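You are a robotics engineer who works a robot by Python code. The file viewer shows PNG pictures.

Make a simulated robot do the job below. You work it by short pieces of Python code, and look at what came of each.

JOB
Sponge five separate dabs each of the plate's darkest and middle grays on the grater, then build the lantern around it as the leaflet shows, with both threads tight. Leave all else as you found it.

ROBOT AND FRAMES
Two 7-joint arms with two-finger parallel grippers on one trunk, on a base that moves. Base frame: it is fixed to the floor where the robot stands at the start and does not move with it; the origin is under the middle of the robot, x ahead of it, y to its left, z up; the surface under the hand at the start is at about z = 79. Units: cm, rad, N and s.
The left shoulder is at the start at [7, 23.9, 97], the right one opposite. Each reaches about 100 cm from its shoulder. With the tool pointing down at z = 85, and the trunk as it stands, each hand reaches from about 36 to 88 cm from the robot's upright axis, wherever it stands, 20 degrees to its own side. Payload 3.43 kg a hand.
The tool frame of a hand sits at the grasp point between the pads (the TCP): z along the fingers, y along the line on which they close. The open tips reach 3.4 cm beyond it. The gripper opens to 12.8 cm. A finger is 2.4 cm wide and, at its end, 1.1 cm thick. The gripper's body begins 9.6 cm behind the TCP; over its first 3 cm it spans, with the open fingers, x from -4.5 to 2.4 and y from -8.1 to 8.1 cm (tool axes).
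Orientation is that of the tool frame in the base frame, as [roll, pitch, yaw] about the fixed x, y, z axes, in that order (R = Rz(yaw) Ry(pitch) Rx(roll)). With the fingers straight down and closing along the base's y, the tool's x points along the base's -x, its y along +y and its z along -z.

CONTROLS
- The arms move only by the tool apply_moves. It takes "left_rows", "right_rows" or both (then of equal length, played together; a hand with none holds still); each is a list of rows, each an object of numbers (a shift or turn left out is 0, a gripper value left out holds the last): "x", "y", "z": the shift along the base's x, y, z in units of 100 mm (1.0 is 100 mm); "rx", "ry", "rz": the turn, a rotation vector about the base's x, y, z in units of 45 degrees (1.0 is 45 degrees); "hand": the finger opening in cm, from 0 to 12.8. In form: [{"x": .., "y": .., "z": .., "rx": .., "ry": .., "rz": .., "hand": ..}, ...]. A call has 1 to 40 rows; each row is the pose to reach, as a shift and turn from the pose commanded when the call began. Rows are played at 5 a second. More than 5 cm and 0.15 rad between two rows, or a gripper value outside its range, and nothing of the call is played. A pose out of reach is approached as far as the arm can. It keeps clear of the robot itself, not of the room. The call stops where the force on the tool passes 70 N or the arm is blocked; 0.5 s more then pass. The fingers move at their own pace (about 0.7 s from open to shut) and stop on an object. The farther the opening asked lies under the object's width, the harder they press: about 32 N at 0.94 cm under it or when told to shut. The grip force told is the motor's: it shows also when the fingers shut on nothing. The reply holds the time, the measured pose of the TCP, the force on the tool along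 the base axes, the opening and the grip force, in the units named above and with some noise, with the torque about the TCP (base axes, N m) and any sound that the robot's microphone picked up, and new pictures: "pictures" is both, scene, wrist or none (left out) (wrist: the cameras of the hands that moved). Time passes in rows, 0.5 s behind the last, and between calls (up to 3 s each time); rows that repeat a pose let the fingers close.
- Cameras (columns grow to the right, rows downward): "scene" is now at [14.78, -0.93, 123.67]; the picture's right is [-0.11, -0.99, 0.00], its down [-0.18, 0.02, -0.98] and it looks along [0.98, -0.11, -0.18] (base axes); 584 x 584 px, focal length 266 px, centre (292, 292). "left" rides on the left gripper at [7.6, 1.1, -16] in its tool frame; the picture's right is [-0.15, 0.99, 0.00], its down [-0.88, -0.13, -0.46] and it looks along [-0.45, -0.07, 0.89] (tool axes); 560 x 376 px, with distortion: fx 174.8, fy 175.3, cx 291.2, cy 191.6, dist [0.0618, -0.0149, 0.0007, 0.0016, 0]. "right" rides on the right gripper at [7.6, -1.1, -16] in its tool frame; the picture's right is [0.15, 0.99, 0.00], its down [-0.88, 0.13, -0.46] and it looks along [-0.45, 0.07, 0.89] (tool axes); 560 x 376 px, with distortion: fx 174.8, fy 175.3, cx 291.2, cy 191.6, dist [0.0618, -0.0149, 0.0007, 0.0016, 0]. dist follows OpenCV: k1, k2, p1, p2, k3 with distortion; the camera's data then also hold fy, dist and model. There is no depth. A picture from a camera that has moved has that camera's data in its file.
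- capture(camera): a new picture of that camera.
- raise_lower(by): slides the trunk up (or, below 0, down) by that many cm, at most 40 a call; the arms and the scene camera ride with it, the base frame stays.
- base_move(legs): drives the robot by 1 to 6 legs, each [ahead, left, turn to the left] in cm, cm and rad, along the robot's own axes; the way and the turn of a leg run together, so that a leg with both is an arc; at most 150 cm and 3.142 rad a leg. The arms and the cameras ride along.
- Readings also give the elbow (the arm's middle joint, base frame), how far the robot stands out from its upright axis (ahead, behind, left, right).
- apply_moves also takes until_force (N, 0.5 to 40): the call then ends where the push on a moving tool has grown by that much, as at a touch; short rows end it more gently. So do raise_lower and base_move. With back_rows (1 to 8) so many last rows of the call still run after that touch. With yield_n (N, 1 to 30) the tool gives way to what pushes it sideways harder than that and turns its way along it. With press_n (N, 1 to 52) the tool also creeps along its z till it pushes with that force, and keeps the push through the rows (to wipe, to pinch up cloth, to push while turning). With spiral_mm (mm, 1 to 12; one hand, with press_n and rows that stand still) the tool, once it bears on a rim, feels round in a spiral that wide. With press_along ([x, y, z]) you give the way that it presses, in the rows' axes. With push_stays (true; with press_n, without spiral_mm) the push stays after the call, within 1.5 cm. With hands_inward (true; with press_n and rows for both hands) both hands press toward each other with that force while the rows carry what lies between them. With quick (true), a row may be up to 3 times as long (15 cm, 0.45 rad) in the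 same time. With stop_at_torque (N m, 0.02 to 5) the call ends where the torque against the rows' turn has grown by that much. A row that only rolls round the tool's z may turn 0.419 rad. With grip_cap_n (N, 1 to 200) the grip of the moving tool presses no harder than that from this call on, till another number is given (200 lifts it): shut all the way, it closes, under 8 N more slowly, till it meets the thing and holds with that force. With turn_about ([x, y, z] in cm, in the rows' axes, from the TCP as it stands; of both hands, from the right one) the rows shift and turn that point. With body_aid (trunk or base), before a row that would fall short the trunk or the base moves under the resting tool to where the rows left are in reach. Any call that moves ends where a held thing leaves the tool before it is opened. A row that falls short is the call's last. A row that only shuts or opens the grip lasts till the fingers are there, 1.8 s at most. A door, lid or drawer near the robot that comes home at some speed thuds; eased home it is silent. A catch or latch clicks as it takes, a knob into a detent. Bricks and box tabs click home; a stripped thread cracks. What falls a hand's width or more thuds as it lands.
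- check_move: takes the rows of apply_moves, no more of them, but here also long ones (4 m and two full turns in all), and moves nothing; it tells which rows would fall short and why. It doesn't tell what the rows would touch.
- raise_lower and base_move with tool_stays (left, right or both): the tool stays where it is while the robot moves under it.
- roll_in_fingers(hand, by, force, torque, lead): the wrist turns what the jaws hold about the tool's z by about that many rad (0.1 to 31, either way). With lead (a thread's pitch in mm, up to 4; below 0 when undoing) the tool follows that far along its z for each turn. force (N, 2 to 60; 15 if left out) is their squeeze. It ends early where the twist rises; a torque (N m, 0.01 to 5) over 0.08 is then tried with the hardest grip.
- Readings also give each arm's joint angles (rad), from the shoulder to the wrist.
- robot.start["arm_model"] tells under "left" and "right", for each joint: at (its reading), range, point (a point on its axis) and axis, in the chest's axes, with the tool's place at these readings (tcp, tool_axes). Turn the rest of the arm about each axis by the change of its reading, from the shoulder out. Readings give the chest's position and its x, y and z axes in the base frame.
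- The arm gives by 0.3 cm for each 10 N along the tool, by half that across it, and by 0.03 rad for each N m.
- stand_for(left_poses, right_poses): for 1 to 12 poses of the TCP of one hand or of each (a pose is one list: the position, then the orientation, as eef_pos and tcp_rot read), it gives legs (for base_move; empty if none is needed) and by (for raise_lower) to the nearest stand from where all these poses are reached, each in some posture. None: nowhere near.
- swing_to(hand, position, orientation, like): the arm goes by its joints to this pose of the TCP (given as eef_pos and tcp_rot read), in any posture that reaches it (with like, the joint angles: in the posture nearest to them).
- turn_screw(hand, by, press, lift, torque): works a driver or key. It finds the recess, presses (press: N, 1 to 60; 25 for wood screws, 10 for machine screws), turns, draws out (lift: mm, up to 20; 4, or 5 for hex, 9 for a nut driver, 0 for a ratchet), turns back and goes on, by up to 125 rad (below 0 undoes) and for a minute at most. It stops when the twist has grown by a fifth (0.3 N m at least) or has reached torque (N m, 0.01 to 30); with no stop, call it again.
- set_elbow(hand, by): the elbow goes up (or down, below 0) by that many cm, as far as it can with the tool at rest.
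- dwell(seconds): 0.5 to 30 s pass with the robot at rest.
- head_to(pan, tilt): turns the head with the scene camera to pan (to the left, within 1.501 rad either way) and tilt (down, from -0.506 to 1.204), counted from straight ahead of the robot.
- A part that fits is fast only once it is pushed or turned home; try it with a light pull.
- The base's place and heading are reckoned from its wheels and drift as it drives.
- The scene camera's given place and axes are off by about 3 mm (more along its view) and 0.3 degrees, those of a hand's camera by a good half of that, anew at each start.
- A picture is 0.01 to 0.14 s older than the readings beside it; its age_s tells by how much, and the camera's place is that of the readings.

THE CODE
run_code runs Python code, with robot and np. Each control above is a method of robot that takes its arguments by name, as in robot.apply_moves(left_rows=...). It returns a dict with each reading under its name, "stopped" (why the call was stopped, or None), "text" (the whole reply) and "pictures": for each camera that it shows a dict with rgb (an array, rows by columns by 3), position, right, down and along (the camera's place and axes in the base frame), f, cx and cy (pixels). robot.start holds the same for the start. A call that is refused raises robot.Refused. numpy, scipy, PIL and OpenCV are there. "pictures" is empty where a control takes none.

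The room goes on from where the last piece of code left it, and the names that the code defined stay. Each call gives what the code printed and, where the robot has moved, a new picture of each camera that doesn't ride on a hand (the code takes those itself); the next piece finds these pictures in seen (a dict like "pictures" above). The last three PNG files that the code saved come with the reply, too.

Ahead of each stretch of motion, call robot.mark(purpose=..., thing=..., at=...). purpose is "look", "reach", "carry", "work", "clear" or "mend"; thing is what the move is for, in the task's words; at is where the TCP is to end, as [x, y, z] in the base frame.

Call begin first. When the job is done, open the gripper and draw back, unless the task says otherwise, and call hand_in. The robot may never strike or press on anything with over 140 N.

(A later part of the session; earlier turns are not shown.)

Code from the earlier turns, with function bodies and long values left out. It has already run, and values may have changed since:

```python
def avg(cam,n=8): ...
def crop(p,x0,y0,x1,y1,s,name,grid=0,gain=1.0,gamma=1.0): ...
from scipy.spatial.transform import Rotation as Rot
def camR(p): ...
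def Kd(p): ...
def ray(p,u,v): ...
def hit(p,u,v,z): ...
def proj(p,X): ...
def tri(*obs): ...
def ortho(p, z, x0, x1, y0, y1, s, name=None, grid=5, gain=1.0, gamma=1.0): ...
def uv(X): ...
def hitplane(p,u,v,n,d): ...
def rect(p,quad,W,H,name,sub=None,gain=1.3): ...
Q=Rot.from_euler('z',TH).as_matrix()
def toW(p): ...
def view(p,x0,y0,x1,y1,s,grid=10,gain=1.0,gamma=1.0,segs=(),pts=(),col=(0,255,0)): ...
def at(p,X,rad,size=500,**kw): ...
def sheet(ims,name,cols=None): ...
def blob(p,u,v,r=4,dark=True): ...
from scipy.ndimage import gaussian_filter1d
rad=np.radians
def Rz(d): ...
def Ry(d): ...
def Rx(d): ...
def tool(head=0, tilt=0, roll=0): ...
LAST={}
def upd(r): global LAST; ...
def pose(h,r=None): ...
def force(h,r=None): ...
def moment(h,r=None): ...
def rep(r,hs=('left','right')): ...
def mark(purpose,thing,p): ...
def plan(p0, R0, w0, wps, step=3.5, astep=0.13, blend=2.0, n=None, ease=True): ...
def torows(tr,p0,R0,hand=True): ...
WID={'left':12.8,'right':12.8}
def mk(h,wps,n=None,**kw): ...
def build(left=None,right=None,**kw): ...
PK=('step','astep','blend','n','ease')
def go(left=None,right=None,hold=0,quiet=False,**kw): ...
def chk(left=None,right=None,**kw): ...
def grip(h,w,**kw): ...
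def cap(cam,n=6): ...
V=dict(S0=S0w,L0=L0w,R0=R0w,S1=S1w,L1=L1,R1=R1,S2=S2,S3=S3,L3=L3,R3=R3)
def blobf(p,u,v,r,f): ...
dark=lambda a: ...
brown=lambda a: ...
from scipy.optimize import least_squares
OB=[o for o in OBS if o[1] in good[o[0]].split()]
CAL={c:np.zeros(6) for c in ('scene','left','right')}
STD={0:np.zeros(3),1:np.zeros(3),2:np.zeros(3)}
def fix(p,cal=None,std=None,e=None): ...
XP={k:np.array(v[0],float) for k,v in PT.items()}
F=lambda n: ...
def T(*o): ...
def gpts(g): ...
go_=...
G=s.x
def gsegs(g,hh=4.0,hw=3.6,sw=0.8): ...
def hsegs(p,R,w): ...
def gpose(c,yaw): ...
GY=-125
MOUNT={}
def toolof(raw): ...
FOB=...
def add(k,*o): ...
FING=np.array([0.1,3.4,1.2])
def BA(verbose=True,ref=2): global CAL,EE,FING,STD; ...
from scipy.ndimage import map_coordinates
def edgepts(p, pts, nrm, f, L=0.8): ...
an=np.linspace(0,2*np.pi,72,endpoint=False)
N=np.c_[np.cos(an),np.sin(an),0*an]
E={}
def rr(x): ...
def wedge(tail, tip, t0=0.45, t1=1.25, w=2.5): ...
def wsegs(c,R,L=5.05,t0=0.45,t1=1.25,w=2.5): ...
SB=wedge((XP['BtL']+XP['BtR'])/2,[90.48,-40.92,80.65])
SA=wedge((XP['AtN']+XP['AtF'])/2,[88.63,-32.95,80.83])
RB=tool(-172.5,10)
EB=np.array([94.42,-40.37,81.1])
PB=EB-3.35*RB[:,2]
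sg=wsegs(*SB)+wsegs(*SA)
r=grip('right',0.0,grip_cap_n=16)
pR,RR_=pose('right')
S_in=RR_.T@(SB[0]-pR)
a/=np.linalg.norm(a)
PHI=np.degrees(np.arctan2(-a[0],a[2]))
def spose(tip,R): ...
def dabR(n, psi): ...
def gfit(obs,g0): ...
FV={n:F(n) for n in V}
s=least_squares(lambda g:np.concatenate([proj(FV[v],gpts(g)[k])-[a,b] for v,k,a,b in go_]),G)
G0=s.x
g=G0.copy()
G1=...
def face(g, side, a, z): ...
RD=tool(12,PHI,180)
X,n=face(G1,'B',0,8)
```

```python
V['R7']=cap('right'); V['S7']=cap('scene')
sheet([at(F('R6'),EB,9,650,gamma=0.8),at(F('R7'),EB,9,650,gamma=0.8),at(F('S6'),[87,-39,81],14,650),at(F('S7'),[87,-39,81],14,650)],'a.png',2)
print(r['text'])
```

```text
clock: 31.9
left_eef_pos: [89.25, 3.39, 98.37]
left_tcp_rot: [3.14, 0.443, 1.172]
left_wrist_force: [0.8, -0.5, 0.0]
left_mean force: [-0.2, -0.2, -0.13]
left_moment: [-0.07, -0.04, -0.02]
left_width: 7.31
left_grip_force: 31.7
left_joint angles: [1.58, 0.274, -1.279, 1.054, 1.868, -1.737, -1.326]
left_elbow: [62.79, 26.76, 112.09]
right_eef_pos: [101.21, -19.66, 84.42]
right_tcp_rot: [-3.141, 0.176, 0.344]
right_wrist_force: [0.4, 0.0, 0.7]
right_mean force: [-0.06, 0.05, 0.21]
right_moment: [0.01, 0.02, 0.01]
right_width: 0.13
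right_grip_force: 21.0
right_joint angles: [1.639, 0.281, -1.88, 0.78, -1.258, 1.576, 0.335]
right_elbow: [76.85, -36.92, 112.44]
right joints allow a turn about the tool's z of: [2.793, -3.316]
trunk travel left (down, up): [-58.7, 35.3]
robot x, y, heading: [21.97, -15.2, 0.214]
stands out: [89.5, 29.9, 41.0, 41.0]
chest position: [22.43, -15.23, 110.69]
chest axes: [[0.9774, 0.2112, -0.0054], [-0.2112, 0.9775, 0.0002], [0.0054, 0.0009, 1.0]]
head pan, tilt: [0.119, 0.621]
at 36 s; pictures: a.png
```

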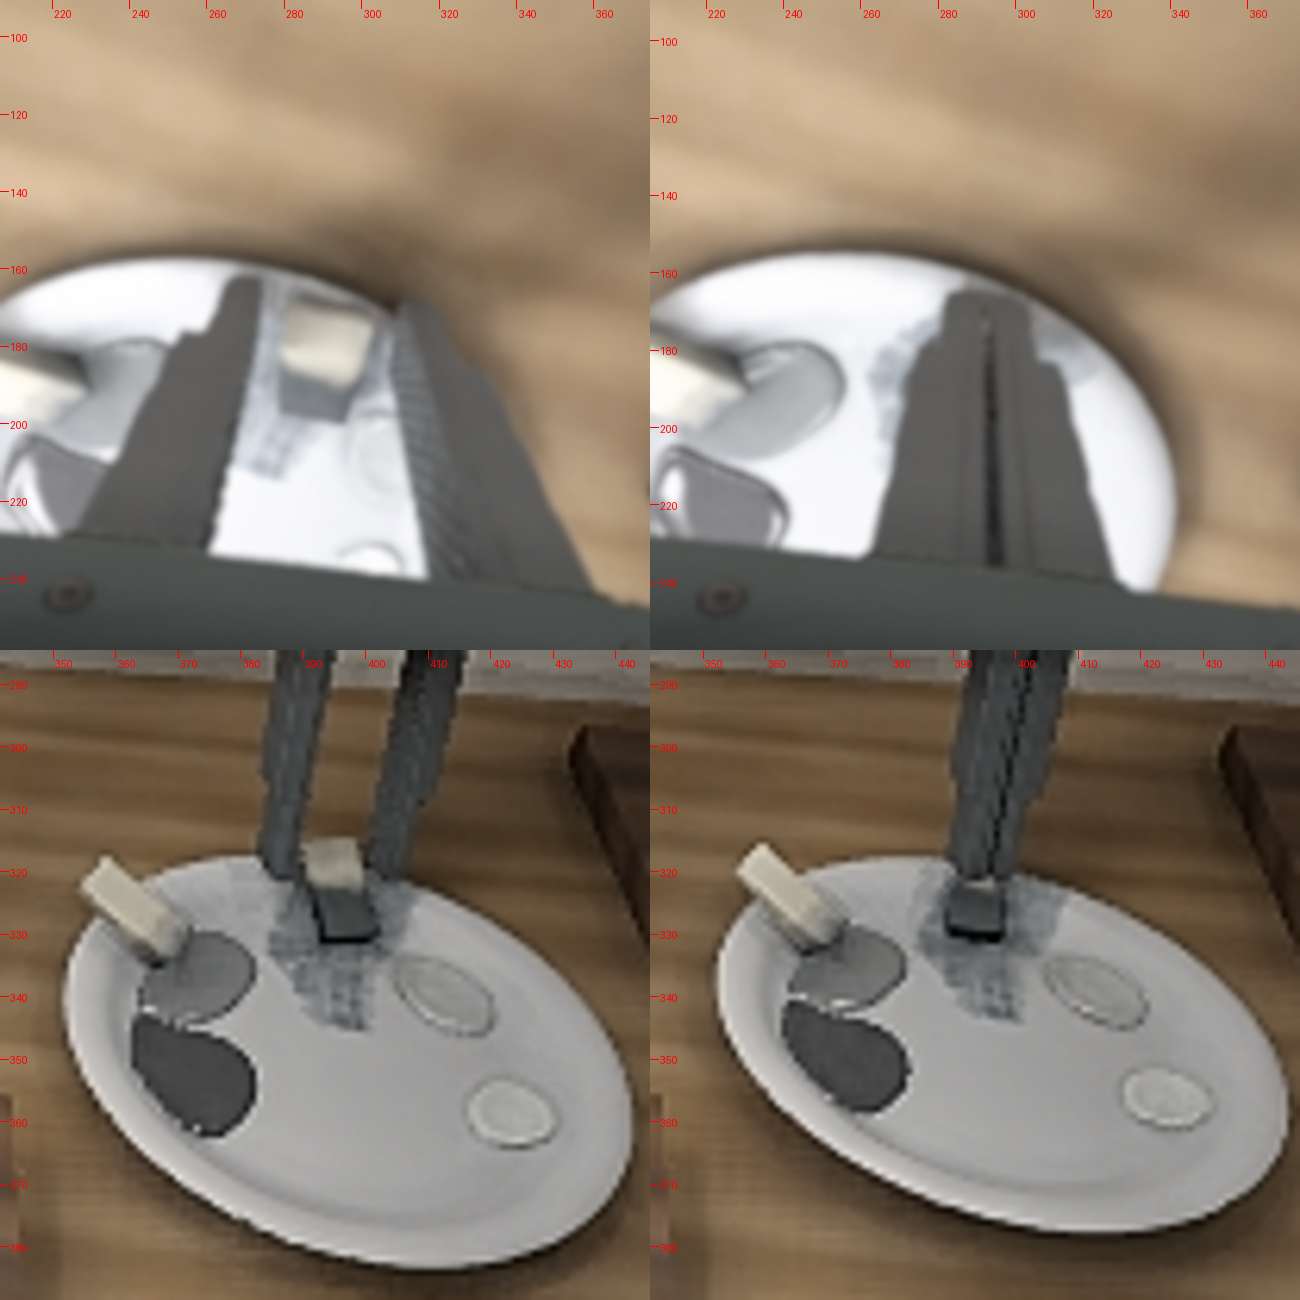

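```python
pR,RR_=pose('right')
mark('mend','dark sponge',pR+[0,0,2.2])
p0,R0_=pose('right')
tr=[(p0+[0,0,z],R0_,w) for z,w in [(0.2,0),(0.4,0),(0.6,0),(0.8,0),(1.0,0),(1.3,0),(1.7,0),(2.0,0),(2.2,2.0),(2.2,4.0)]]
r=upd(robot.apply_moves(right_rows=torows(tr,p0,R0_))); rep(r,'right'); WID['right']=4
V['R8']=cap('right'); V['S8']=cap('scene')
sg=wsegs(*SB)+wsegs(*SA)
sheet([at(F('R8'),[91,-37,81],8,650,gamma=0.8,segs=sg),at(F('S8'),[91,-37,81],8,650,segs=sg),at(F('S6'),[87,-39,81],14,650),at(F('S8'),[87,-39,81],14,650)],'a.png',2)
```

```text
right t 38.7 p [ 94.96 -40.3   86.65] z [-0.174 -0.021 -0.985] xhead -172.4 F [ 0.2  0.2 -0.2] M [ 0.02 -0.01 -0.01] w 4.0 g 0.1 elb [ 67. -52. 114.] q [ 1.66  0.28 -1.87  0.78 -1.25  1.61  0.34]
  stopped: None ["right joints allow a turn about the tool's z of: [2.793, -3.316]"]
at 39 s; pictures: scene, a.png
```

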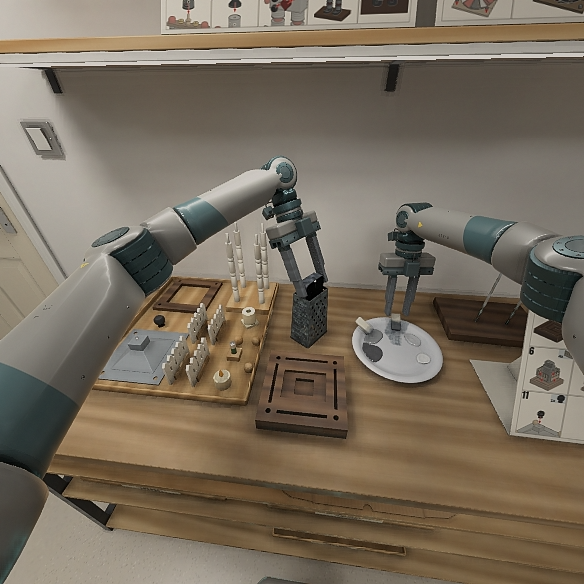

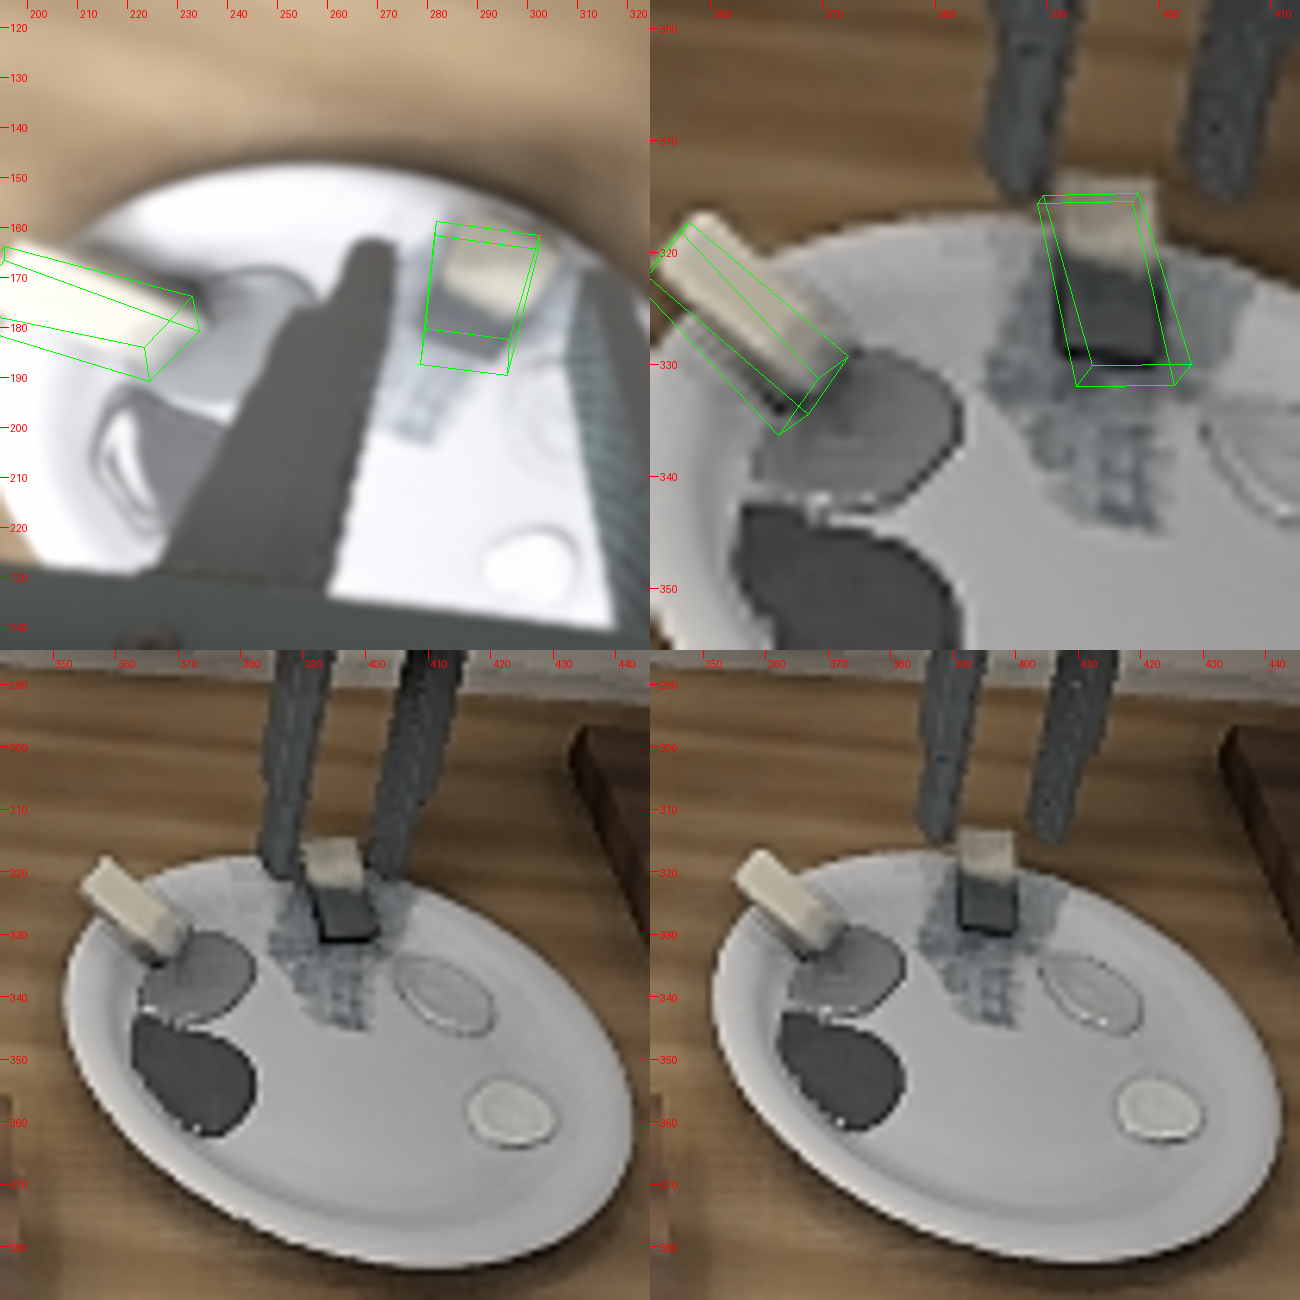

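```python
sheet([at(F('R8'),[93.3,-40.7,81],4,700,gamma=1.3),at(F('S8'),[93.3,-40.7,81],4.5,700,gain=1.3),at(F('R8'),[90,-31,81.7],4,700,gamma=1.3),at(F('S8'),[90,-31,81.7],4.5,700,gain=1.3)],'a.png',2)
E={}
for n in ('S8','R8'):
    e=edgepts(F(n),np.array([84.3,-38.9,80.7])+11.3*N,N,lambda a:a[...,2],1.2)
    E[n]=np.array([q for q,a,b in e if a>140 and a-b>70])
FV={n:F(n) for n in V}
s=least_squares(lambda x:rr(np.r_[x,11.317]),[83.9,-39.6,80.9],loss='cauchy',f_scale=0.08); print('plate',s.x,np.median(np.abs(s.fun)))
```

```text
plate [ 84.393 -38.914  80.635] 0.03219108223060374
at 39 s; pictures: a.png
```

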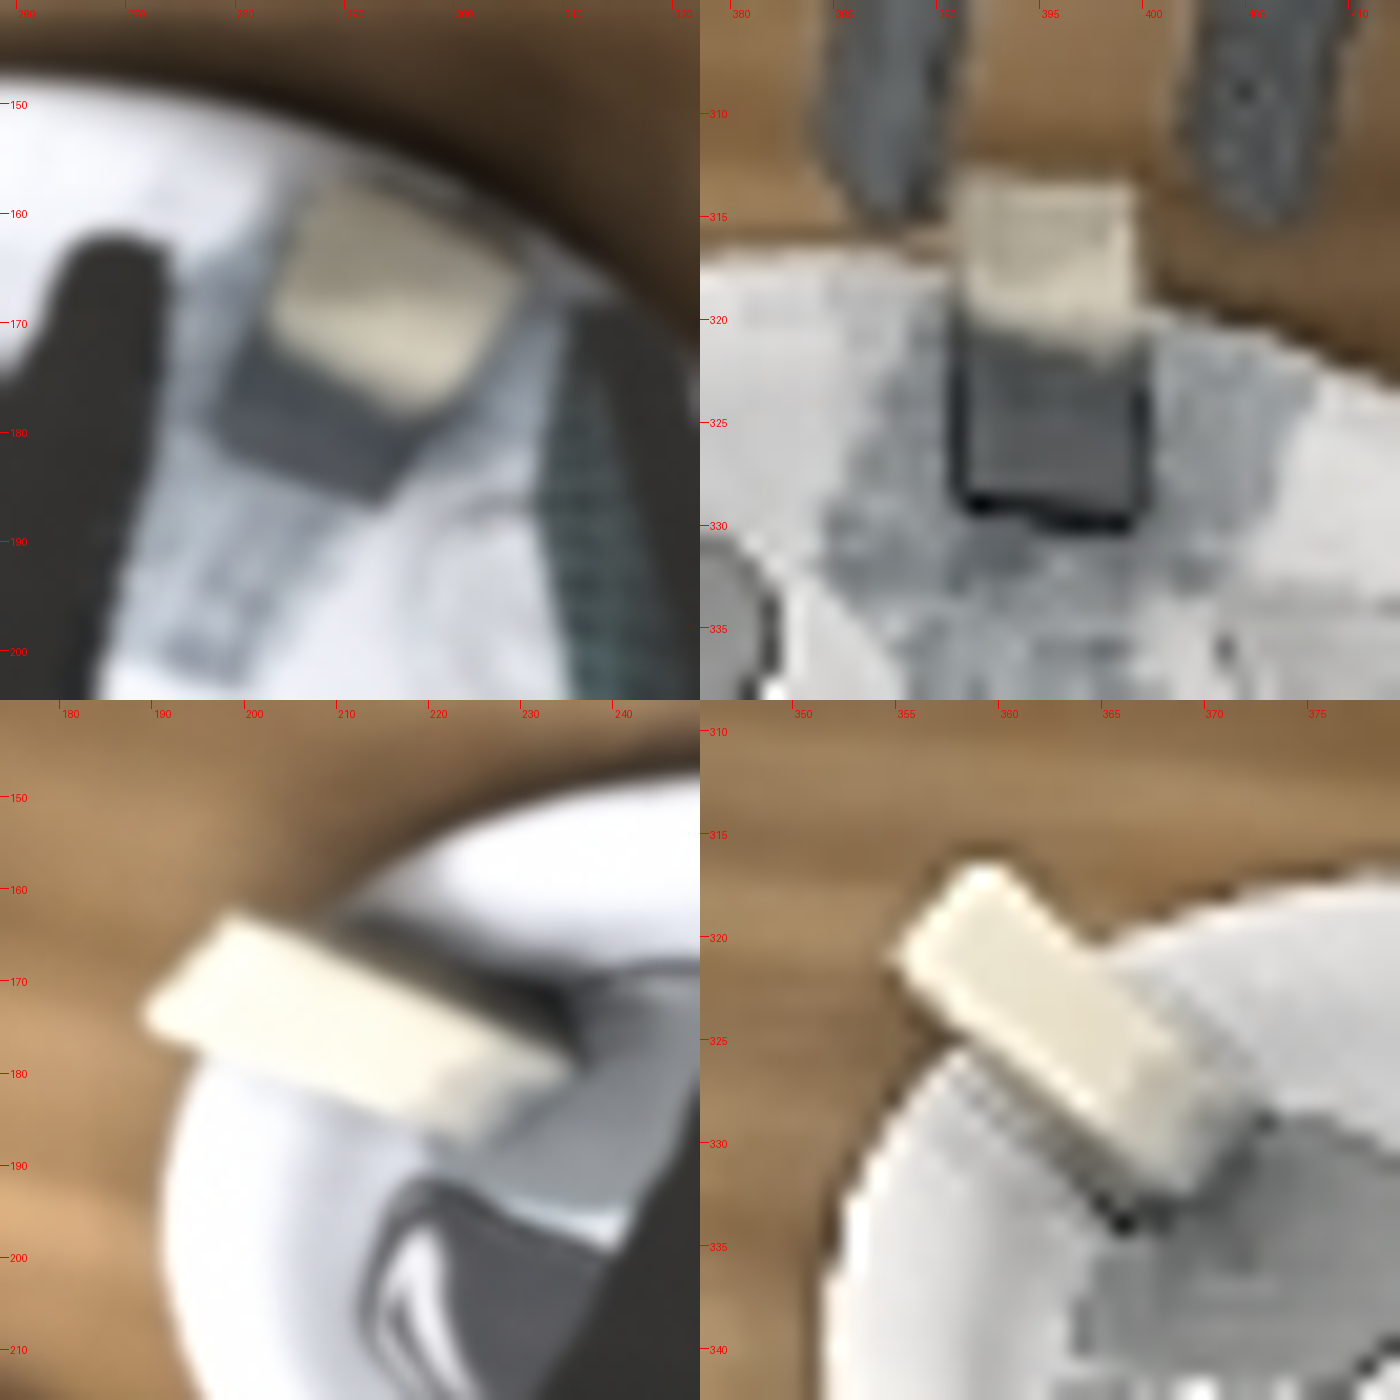

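```python
c=[T(('R8',287.5,156.8),('S8',390.7,312.8)),T(('R8',307,165.2),('S8',399.5,313.3)),T(('R8',277,180.5),('S8',390.9,328.2)),T(('R8',293.5,187),('S8',399.8,329))]
print(c)
tailB=(c[0][0]+c[1][0])/2; tipB=(c[2][0]+c[3][0])/2
SB=wedge(tailB,tipB,t0=0.15); d=tipB-tailB; hB=np.degrees(np.arctan2(d[1],d[0])); print(hB,tailB,tipB)
def platefit(ns):
    E={}
    for n in ns:
        e=edgepts(F(n),np.array([84.39,-38.9,80.65])+11.3*N,N,lambda a:a[...,2],1.2)
        E[n]=np.array([q for q,a,b in e if a>120 and a-b>60])
    fv={n:F(n) for n in ns}
    def rr(x):
        nn=np.array([x[3],x[4],1]); return np.concatenate([[np.linalg.norm(hitplane(fv[n],*q,nn,nn@x[:3])-x[:3])-11.317 for q in E[n]] for n in E])
    s=least_squares(rr,[84.39,-38.9,80.65,0,0],loss='cauchy',f_scale=0.08); print('plate',s.x,np.median(np.abs(s.fun)))
platefit(['S8','R8']); platefit(['S6','R6'])
RB=tool(hB,5); EB=np.r_[tailB[:2]+1.4*d[:2]/np.linalg.norm(d[:2]),80.92]; PB=EB-3.35*RB[:,2]
mark('mend','dark sponge',PB)
r=go(right=[(PB+[0,0,1.0],RB,3.4),(PB,RB,3.4)],step=0.5,astep=0.05,blend=0.3)
V['R9']=cap('right'); V['S9']=cap('scene')
platefit(['S9','R9'])
sg=wsegs(*SB,t0=0.15)
sheet([at(F('R9'),EB,4.5,700,segs=sg,gamma=0.8),at(F('S9'),EB,6,700,segs=sg)],'a.png')
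```

```text
[(array([ 95.94, -39.51,  82.2 ]), [[-0.3, -0.2], [0.1, 0.0]]), (array([ 95.7 , -41.93,  82.46]), [[-0.4, -0.2], [0.2, -0.0]]), (array([ 91.21, -39.15,  80.41]), [[-0.5, -0.3], [0.3, 0.0]]), (array([ 90.97, -41.57,  80.61]), [[-0.8, -0.5], [0.5, -0.0]])]
175.6476129692015 [ 95.82 -40.72  82.33] [ 91.09 -40.36  80.51]
plate [ 84.431 -38.933  80.602  -0.006  -0.006] 0.03903173624904355
plate [ 84.238 -38.99   80.556  -0.004  -0.002] 0.036643998473796735
right t 40.8 p [ 94.67 -40.7   84.27] z [-0.087  0.007 -0.996] xhead 175.5 F [-0.  -0.6  0.1] M [ 0.01 -0.    0.02] w 3.48 g 0.0 elb [ 66. -56. 113.] q [ 1.66  0.37 -1.88  0.96 -1.29  1.46  0.63]
  stopped: None ["right joints allow a turn about the tool's z of: [2.443, -3.491]"]
plate [ 84.422 -38.929  80.61   -0.004  -0.006] 0.04695660524524925
at 41 s; pictures: scene, a.png
```

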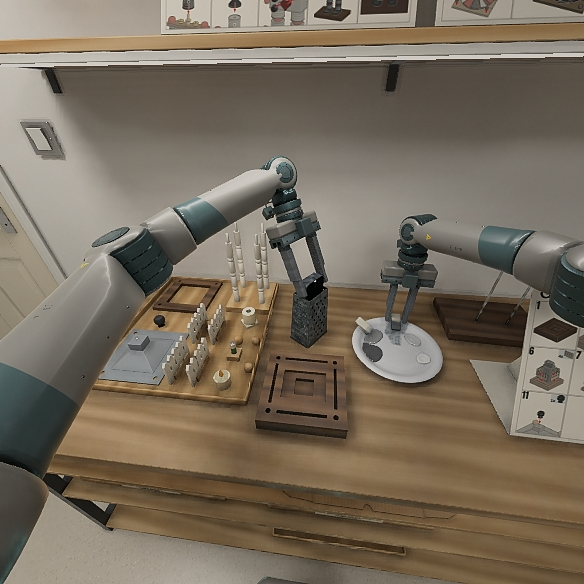

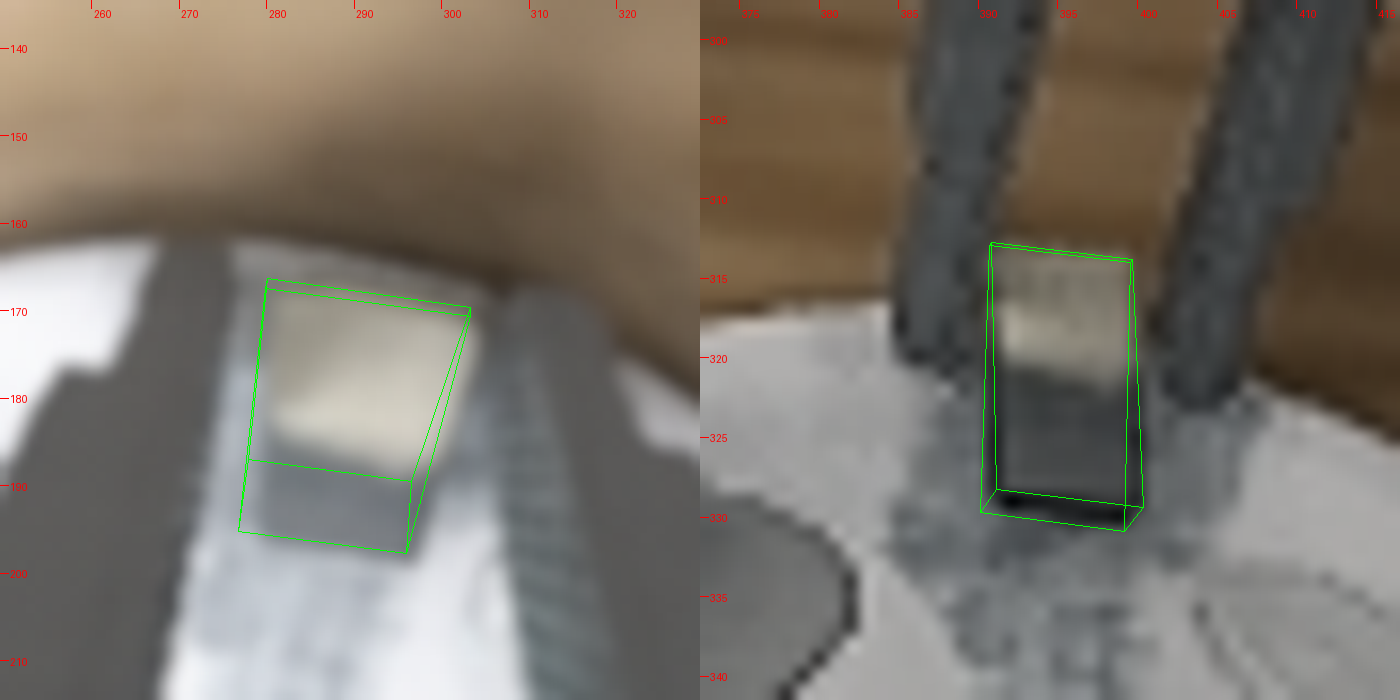

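```python
r=upd(robot.apply_moves(right_rows=[{'z':-0.012,'hand':2.9},{'z':-0.012,'hand':2.5},{'z':-0.012,'hand':2.1},{'z':-0.012,'hand':2.1}],grip_cap_n=6)); rep(r,'right'); WID['right']=2.1
V['R10']=cap('right'); V['S10']=cap('scene')
platefit(['S10','R10'])
sheet([at(F('R10'),EB,4.5,700,segs=sg,gamma=0.8),at(F('S10'),EB,6,700,segs=sg)],'a.png')
```

```text
right t 42.9 p [ 94.75 -40.76  84.12] z [-0.087  0.011 -0.996] xhead 175.5 F [-1.   0.  -0.1] M [0.02 0.01 0.04] w 2.13 g 1.0 elb [ 66. -56. 113.] q [ 1.66  0.37 -1.88  0.96 -1.29  1.46  0.63]
  stopped: None ["right joints allow a turn about the tool's z of: [2.443, -3.491]"]
plate [ 84.449 -38.621  80.873   0.04    0.003] 0.05083467662315044
at 43 s; pictures: scene, a.png
```

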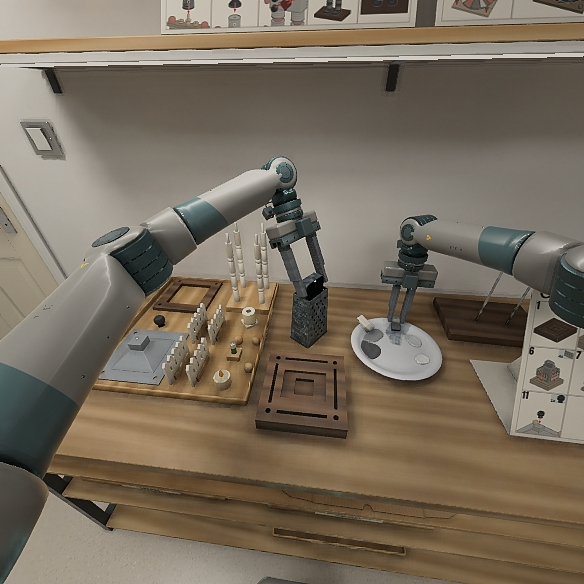

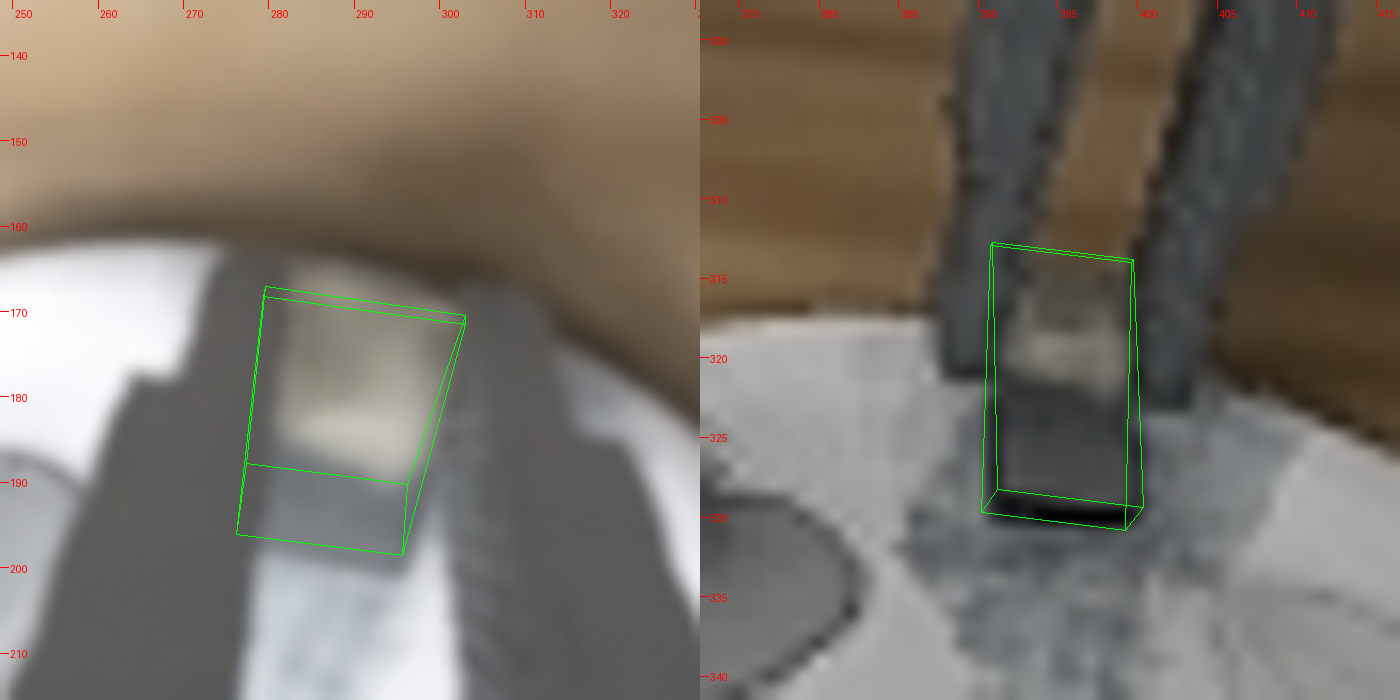

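```python
pR,RR_=pose('right'); PBg=(pR.copy(),RR_.copy())
mark('carry','dark sponge',pR+[0,0,3])
r=upd(robot.apply_moves(right_rows=[{'z':0.015},{'z':0.03,'hand':1.6},{'z':0.06,'hand':1.6},{'z':0.12},{'z':0.22},{'z':0.3}],grip_cap_n=8)); rep(r,'right'); WID['right']=1.6
V['R11']=cap('right'); V['S11']=cap('scene')
platefit(['S11','R11'])
def carry(S,p0,R0,p1,R1): return p1+R1@R0.T@(S[0]-p0),R1@R0.T@S[1]
sg=wsegs(*carry(SB,*PBg,*pose('right')),t0=0.15)
sheet([at(F('R11'),EB+[-1,0,3],4.5,700,segs=sg,gamma=0.8),at(F('S11'),EB+[-1,0,3],6,700,segs=sg)],'a.png')
```

```text
right t 44.6 p [ 94.79 -40.76  87.11] z [-0.087  0.009 -0.996] xhead 175.5 F [-0.3 -0.1 -0.7] M [0.03 0.01 0.  ] w 1.57 g 0.9 elb [ 66. -56. 115.] q [ 1.7   0.37 -1.87  0.96 -1.28  1.5   0.63]
  stopped: None ["right joints allow a turn about the tool's z of: [2.443, -3.491]"]
plate [ 84.387 -38.711  80.573  -0.004   0.   ] 0.050828264522653654
at 45 s; pictures: scene, a.png
```

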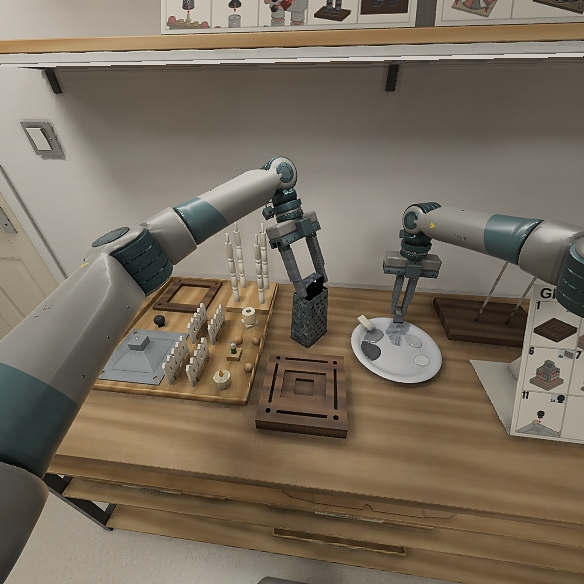

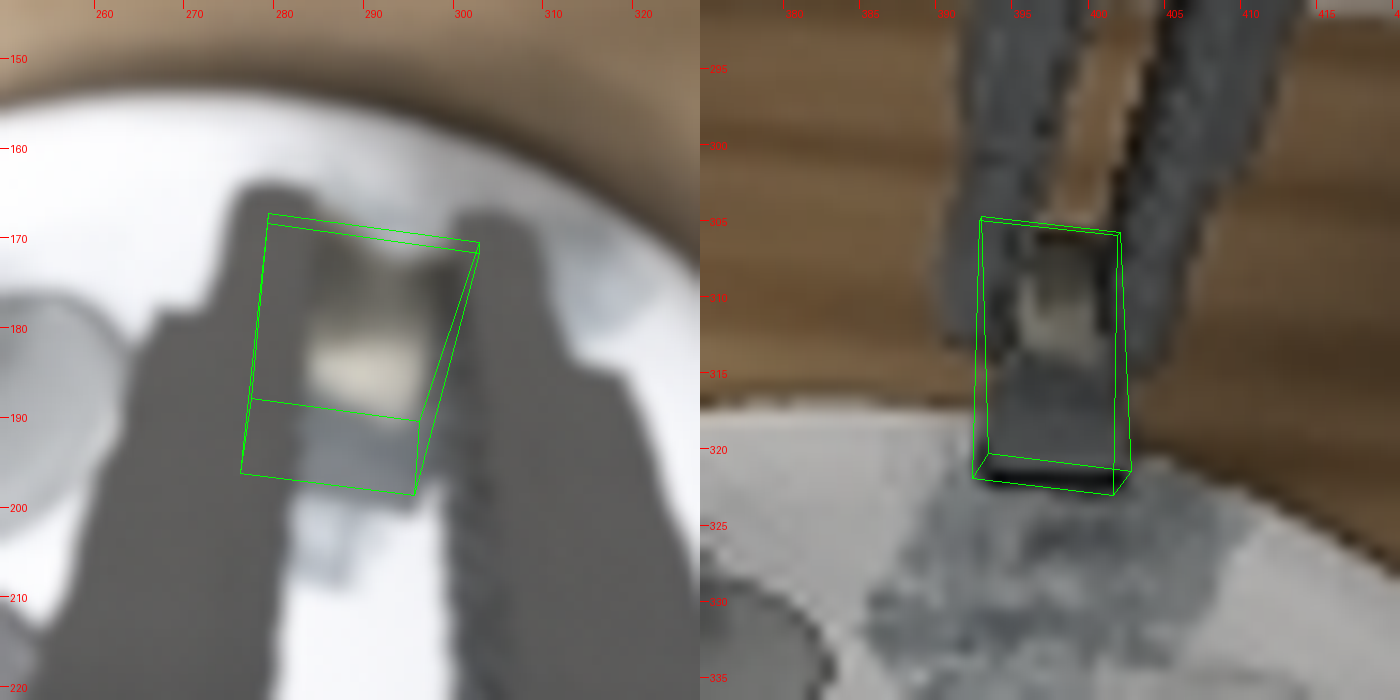

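```python
def setsponge(S,p0,R0):
    global S_in,PHI,SR_in
    S_in=R0.T@(S[0]-p0); S_in[1]=0; SR_in=R0.T@S[1]
    a=SR_in[:,2].copy(); a[1]=0; a/=np.linalg.norm(a); PHI=np.degrees(np.arctan2(-a[0],a[2])); print(S_in,PHI)
setsponge(SB,*PBg)
def tiprows(h,off,wps,**kw):
    p0,R0=pose(h); tr=plan(p0+R0@off,R0,WID[h],wps,**kw)
    return torows([(p-R@off,R,w) for p,R,w in tr],p0,R0,any(len(w)>2 and w[2] is not None for w in wps))
def tipgo(h,off,wps,check=False,hold=0,quiet=False,other=None,**kw):
    rows=tiprows(h,off,wps,**{k:kw.pop(k) for k in PK if k in kw}); rows+=[rows[-1]]*hold
    if check: print(len(rows),robot.check_move(**{h+'_rows':rows})['text']); return
    a={h+'_rows':rows}
    if other: a[('left' if h=='right' else 'right')+'_rows']=other(len(rows))
    r=upd(robot.apply_moves(**a,**kw))
    if 'hand' in rows[-1]: WID[h]=rows[-1]['hand']
    if not quiet: rep(r,h)
    return r
def rep(r,hs=('left','right')):
    for h in ([hs] if isinstance(hs,str) else hs):
        p,R=pose(h,r); mf=r.get(h+'_mean force')
        print(h,'t',r['clock'],'p',p.round(2),'z',R[:,2].round(3),'xhead %.1f'%np.degrees(np.arctan2(-R[1,0],-R[0,0])),'F',force(h,r).round(1),('Fm %s'%(Q.T@np.array(mf)).round(2) if mf is not None else ''),'M',moment(h,r).round(2),'w',r[h+'_width'],'g',r[h+'_grip_force'],'elb',(Q.T@np.array(r[h+'_elbow'])).round(0),'q',np.round(r[h+'_joint angles'],2))
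    known=('clock','left_','right_','trunk','robot x','stands','chest','head pan','left joints','right joints')
    ex=[l for l in r['text'].split('\n') if not l.startswith(known)]
    if ex: print('  >>',ex)
ortho(F('S11'),79.5,74,96,-50,-26,30,'b.png',grid=2)
RD=tool(10,PHI+2,180); DIP=np.array([82.4,-33.0,79.45])
wps=[([88,-38,84],tool(-177,-22)),(DIP+[0,0,2.0],RD)]
tipgo('right',S_in,wps,check=True)
X,n=face(G1,'B',0,8); Rb=dabR(n,-40)
tipgo('right',S_in,wps+[([80,-31,87],Rot.from_matrix([RD,Rb]).mean().as_matrix()),(X+2*n,Rb)],check=True,step=5,astep=0.2)
mark('carry','dark sponge',spose(DIP+[0,0,2],RD)[0])
r=tipgo('right',S_in,wps,other=lambda n:[{'z':-0.02*min(1,(i+1)/4)} for i in range(n)]); rep(r,'left')
V['R12']=cap('right'); V['S12']=cap('scene'); V['L12']=cap('left')
pR,RR_=pose('right'); tip=pR+RR_@S_in
sg=wsegs(tip,RR_@SR_in,t0=0.15)
sheet([at(F('R12'),tip+[0,0,1],5,600,segs=sg,gamma=0.8),at(F('S12'),tip+[0,0,1],6,600,segs=sg),at(F('L12'),tip+[0,0,1],6,600,segs=sg)],'a.png')
```

```text
[-3.079  0.     4.482] 57.79016577077568
11 right hand would fall short: row 11 (row 11: joint 5 at its end (1 is at the shoulder); short by 0.8 cm and 0.052 rad; another posture of the arm reaches the last pose; with body_aid the robot looks for a place from which the rows are in reach)
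19 right hand would fall short: row 7, 8, 9 (row 7: joint 5 at its end (1 is at the shoulder); short by 0.4 cm and 0.035 rad; another posture of the arm reaches the last pose; with body_aid the robot looks for a place from which the rows are in reach)
right t 48.2 p [ 80.65 -33.69  86.71] z [ 0.829  0.137 -0.542] xhead -171.2 F [0.  0.2 0.8]  M [-0.02  0.01  0.03] w 1.57 g 1.3 elb [ 59. -70. 106.] q [ 1.47  0.74 -1.81  2.31 -2.86  1.37  1.65]
  >> ['right hand out of reach, approached as far as the arm can: row 11 (row 11: joint 5 at its end (1 is at the shoulder); short by 0.8 cm and 0.052 rad)']
left t 48.2 p [ 87.97 -15.39  98.37] z [-0.243 -0.35  -0.905] xhead -124.9 F [-0.7  1.4  4.8]  M [ 0.04  0.   -0.01] w 7.31 g 32.2 elb [ 67.  13. 112.] q [ 1.58  0.27 -1.27  1.04  1.86 -1.74 -1.33]
  >> ['right hand out of reach, approached as far as the arm can: row 11 (row 11: joint 5 at its end (1 is at the shoulder); short by 0.8 cm and 0.052 rad)']
at 48 s; pictures: scene, b.png, a.png
```

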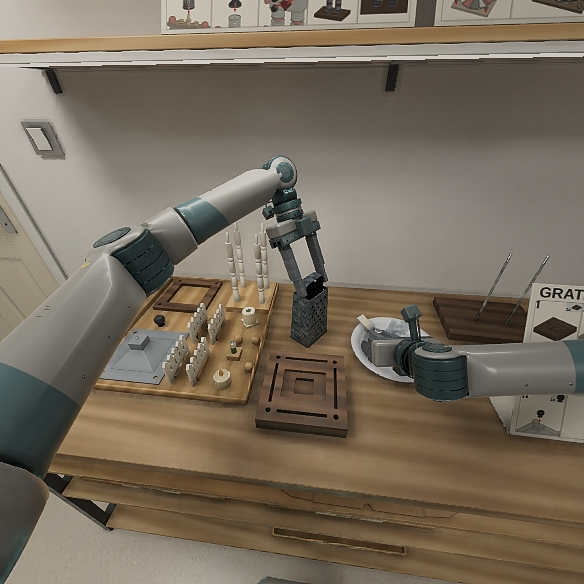

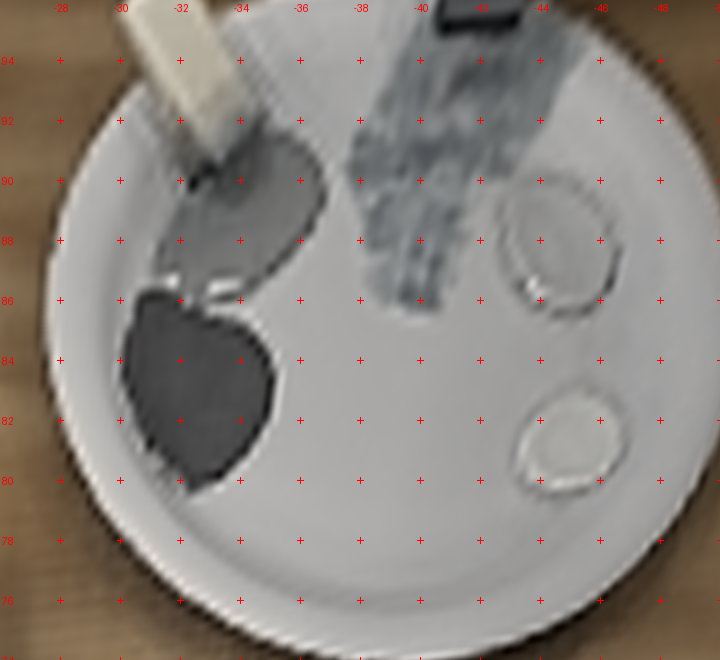

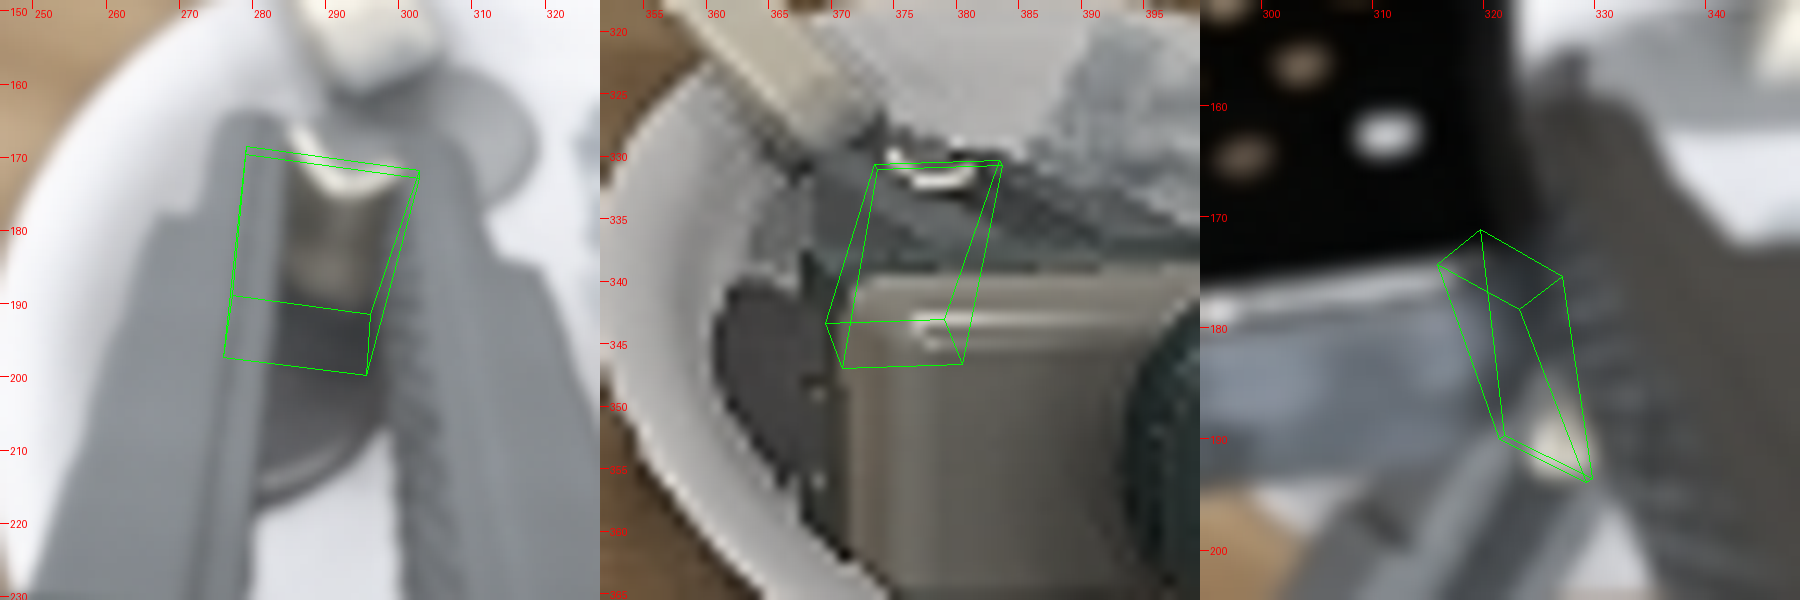

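```python
print(tip, RR_@SR_in[:,2])
AM=robot.start['arm_model']
def chest():
    return Q.T@np.array(LAST['chest position']), Q.T@np.array(LAST['chest axes']).T
def fk(h,q):
    m=AM[h]; R=np.eye(3); t=np.zeros(3); pts=[]
    for i in range(7):
        pt=R@np.array(m['point'][i])+t; ax=R@np.array(m['axis'][i]); pts.append(pt)
        Ri=Rot.from_rotvec(ax/np.linalg.norm(ax)*(q[i]-m['at'][i])).as_matrix(); R=Ri@R; t=Ri@(t-pt)+pt
    c,C=chest(); return C@(R@np.array(m['tcp'])+t)+c, C@R@np.array(m['tool_axes']).T, [C@p+c for p in pts]
print(fk('right',LAST['right_joint angles'])[:2],pose('right'))
def ik(h,p,R,q0=None,ez=None):
    q0=np.array(LAST[h+'_joint angles'] if q0 is None else q0)
    def f(q):
        a,B,pts=fk(h,q); return np.r_[a-p,30*Rot.from_matrix(B@R.T).as_rotvec(),0.05*(q-q0),[] if ez is None else [0.1*(pts[3][2]-ez)]]
    s=least_squares(f,q0); a,B,pts=fk(h,s.x); return s.x.round(2),pts[3].round(0),pts[5].round(0),round(np.linalg.norm(a-p),2)
DIP=np.array([82.9,-33.0,79.45])
for hd,tl in [(10,57),(25,57),(40,57),(10,50),(-10,57)]:
    R=tool(hd,tl,180)
    print(hd,tl,[ik('right',*spose(DIP,R),ez=e) for e in (104,115)])
    tipgo('right',S_in,[(DIP,R)],check=True)
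for psi in (-20,-40,-60):
    for z in (4,13):
        X,n=face(G1,'B',0,z); print(psi,z,ik('right',*spose(X,dabR(n,psi)),q0=[1.5,.7,-1.8,2,-2.4,1.4,3],ez=112))
for psi in (20,40,60):
    for z in (4,13):
        X,n=face(G1,'R',0,z); print('narrow',psi,z,dabR(n,psi)[:,2],ik('right',*spose(X,dabR(n,psi)),q0=[1.5,.7,-1.8,2,-2.4,1.4,0],ez=112))
```

```text
[ 82.72  -33.331  81.693] [-0.011 -0.001 -1.   ]
(array([ 80.425, -33.775,  86.873]), array([[ 0.533,  0.161,  0.831],
       [ 0.083, -0.987,  0.138],
       [ 0.842, -0.005, -0.539]])) (array([ 80.653, -33.689,  86.71 ]), array([[ 0.536,  0.16 ,  0.829],
       [ 0.083, -0.987,  0.137],
       [ 0.84 , -0.005, -0.542]]))
10 57 [(array([ 1.4 ,  0.73, -1.79,  2.27, -2.91,  1.34,  1.63]), array([ 59., -70., 104.]), array([ 61., -37.,  97.]), np.float64(0.0)), (array([ 1.75,  0.6 , -2.24,  2.27, -2.92,  1.26,  2.  ]), array([ 62., -66., 115.]), array([ 61., -37.,  97.]), np.float64(0.0))]
1 right hand would fall short: row 1 (row 1: joint 5 at its end (1 is at the shoulder); short by 1.8 cm and 0.017 rad; another posture of the arm reaches the last pose; with body_aid the robot looks for a place from which the rows are in reach)
25 57 [(array([ 1.37,  0.87, -1.74,  2.24, -2.87,  0.98,  1.37]), array([ 55., -74., 104.]), array([ 63., -42.,  97.]), np.float64(0.0)), (array([ 1.77,  0.74, -2.27,  2.24, -3.04,  0.91,  1.83]), array([ 58., -71., 115.]), array([ 63., -42.,  97.]), np.float64(0.0))]
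5 every row is in reach
40 57 [(array([ 1.34,  0.96, -1.68,  2.14, -2.63,  0.62,  0.98]), array([ 52., -77., 104.]), array([ 66., -47.,  97.]), np.float64(0.0)), (array([ 1.79,  0.84, -2.28,  2.14, -3.09,  0.51,  1.66]), array([ 55., -74., 115.]), array([ 66., -47.,  97.]), np.float64(0.0))]
7 every row is in reach
10 50 [(array([ 1.39,  0.73, -1.68,  2.23, -2.7 ,  1.33,  1.5 ]), array([ 59., -70., 104.]), array([ 64., -36., 100.]), np.float64(0.0)), (array([ 1.74,  0.63, -2.14,  2.23, -2.71,  1.18,  1.84]), array([ 61., -67., 115.]), array([ 64., -36., 100.]), np.float64(0.0))]
1 every row is in reach
-10 57 [(array([ 1.42,  0.53, -1.81,  2.21, -2.8 ,  1.75,  1.9 ]), array([ 63., -62., 104.]), array([ 61., -29.,  97.]), np.float64(0.0)), (array([ 1.73,  0.4 , -2.19,  2.21, -2.67,  1.6 ,  2.24]), array([ 66., -58., 115.]), array([ 61., -29.,  97.]), np.float64(0.0))]
5 every row is in reach
-20 4 (array([ 1.63,  0.46, -1.8 ,  1.98, -2.19,  1.14,  3.79]), array([ 65., -60., 112.]), array([ 70., -27., 105.]), np.float64(0.0))
-20 13 (array([ 1.6 ,  0.47, -1.52,  1.97, -2.06,  1.35,  3.63]), array([ 65., -60., 112.]), array([ 70., -27., 114.]), np.float64(0.0))
-40 4 (array([ 1.63,  0.35, -1.93,  2.07, -2.52,  1.39,  3.92]), array([ 67., -55., 112.]), array([ 65., -23., 101.]), np.float64(0.0))
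-40 13 (array([ 1.61,  0.39, -1.63,  2.09, -2.39,  1.55,  3.7 ]), array([ 66., -57., 112.]), array([ 65., -23., 110.]), np.float64(0.0))
-60 4 (array([ 1.65,  0.2 , -2.13,  2.1 , -2.77,  1.64,  4.  ]), array([ 68., -49., 112.]), array([ 60., -21.,  95.]), np.float64(0.0))
-60 13 (array([ 1.62,  0.29, -1.82,  2.15, -2.69,  1.74,  3.73]), array([ 67., -53., 112.]), array([ 61., -20., 104.]), np.float64(0.0))
narrow 20 4 [ 0.568 -0.052 -0.822] (array([ 1.62,  0.06, -1.79,  1.79, -2.15,  1.53, -0.6 ]), array([ 68., -43., 112.]), array([ 66., -10., 105.]), np.float64(0.0))
narrow 20 13 [ 0.568 -0.052 -0.822] (array([ 1.6 ,  0.08, -1.52,  1.8 , -2.13,  1.74, -0.76]), array([ 68., -44., 112.]), array([ 67., -10., 114.]), np.float64(0.0))
narrow 40 4 [ 0.723  0.15  -0.675] (array([ 1.63,  0.14, -1.91,  2.  , -2.5 ,  1.41, -0.22]), array([ 68., -47., 112.]), array([ 62., -15., 101.]), np.float64(0.0))
narrow 40 13 [ 0.723  0.15  -0.675] (array([ 1.61,  0.2 , -1.63,  2.02, -2.39,  1.57, -0.44]), array([ 68., -49., 112.]), array([ 63., -15., 110.]), np.float64(0.0))
narrow 60 4 [ 0.842  0.296 -0.45 ] (array([ 1.64,  0.14, -2.13,  2.1 , -2.92,  1.42,  0.24]), array([ 68., -47., 112.]), array([ 59., -19.,  95.]), np.float64(0.0))
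narrow 60 13 [ 0.842  0.296 -0.45 ] (array([ 1.62,  0.25, -1.83,  2.16, -2.78,  1.48, -0.04]), array([ 68., -51., 112.]), array([ 59., -19., 104.]), np.float64(0.0))
at 48 s; pictures: scene
```

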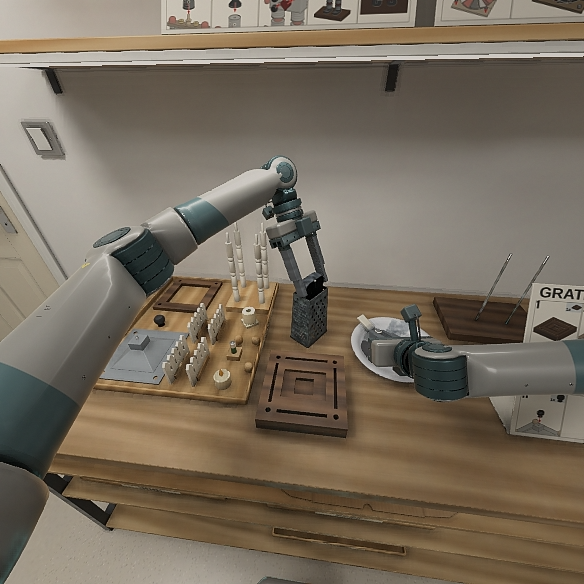

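```python
RD=tool(28,57,180)
wps=[(DIP+[0,0,1.0],RD),(DIP+[0,0,-0.45],RD)]
tipgo('right',S_in,wps,check=True,step=0.7,blend=0.3)
mark('work','darkest gray',spose(DIP+[0,0,-0.45],RD)[0])
r=tipgo('right',S_in,wps,step=0.8,astep=0.1,blend=0.3,hold=3)
V['R13']=cap('right'); V['S13']=cap('scene'); V['L13']=cap('left')
pR,RR_=pose('right'); tip=pR+RR_@S_in; print(tip)
sg=wsegs(tip,RR_@SR_in,t0=0.15)
sheet([at(F('R13'),tip+[0,0,1],5,600,segs=sg,gamma=0.7),at(F('S13'),tip+[0,0,1],6,600,segs=sg,gain=1.5),at(F('L13'),tip+[0,0,1],6,600,segs=sg)],'a.png')
```

```text
7 every row is in reach
right t 50.4 p [ 81.09 -33.99  84.1 ] z [ 0.74   0.393 -0.545] xhead -152.2 F [-0.3  0.2  1.2] Fm [ 0.13 -0.34  1.17] M [-0.03 -0.03 -0.01] w 1.57 g 1.1 elb [ 53. -75. 103.] q [ 1.33  0.9  -1.69  2.23 -2.84  0.91  1.29]
[ 82.924 -33.01   79.075]
at 50 s; pictures: scene, a.png
```

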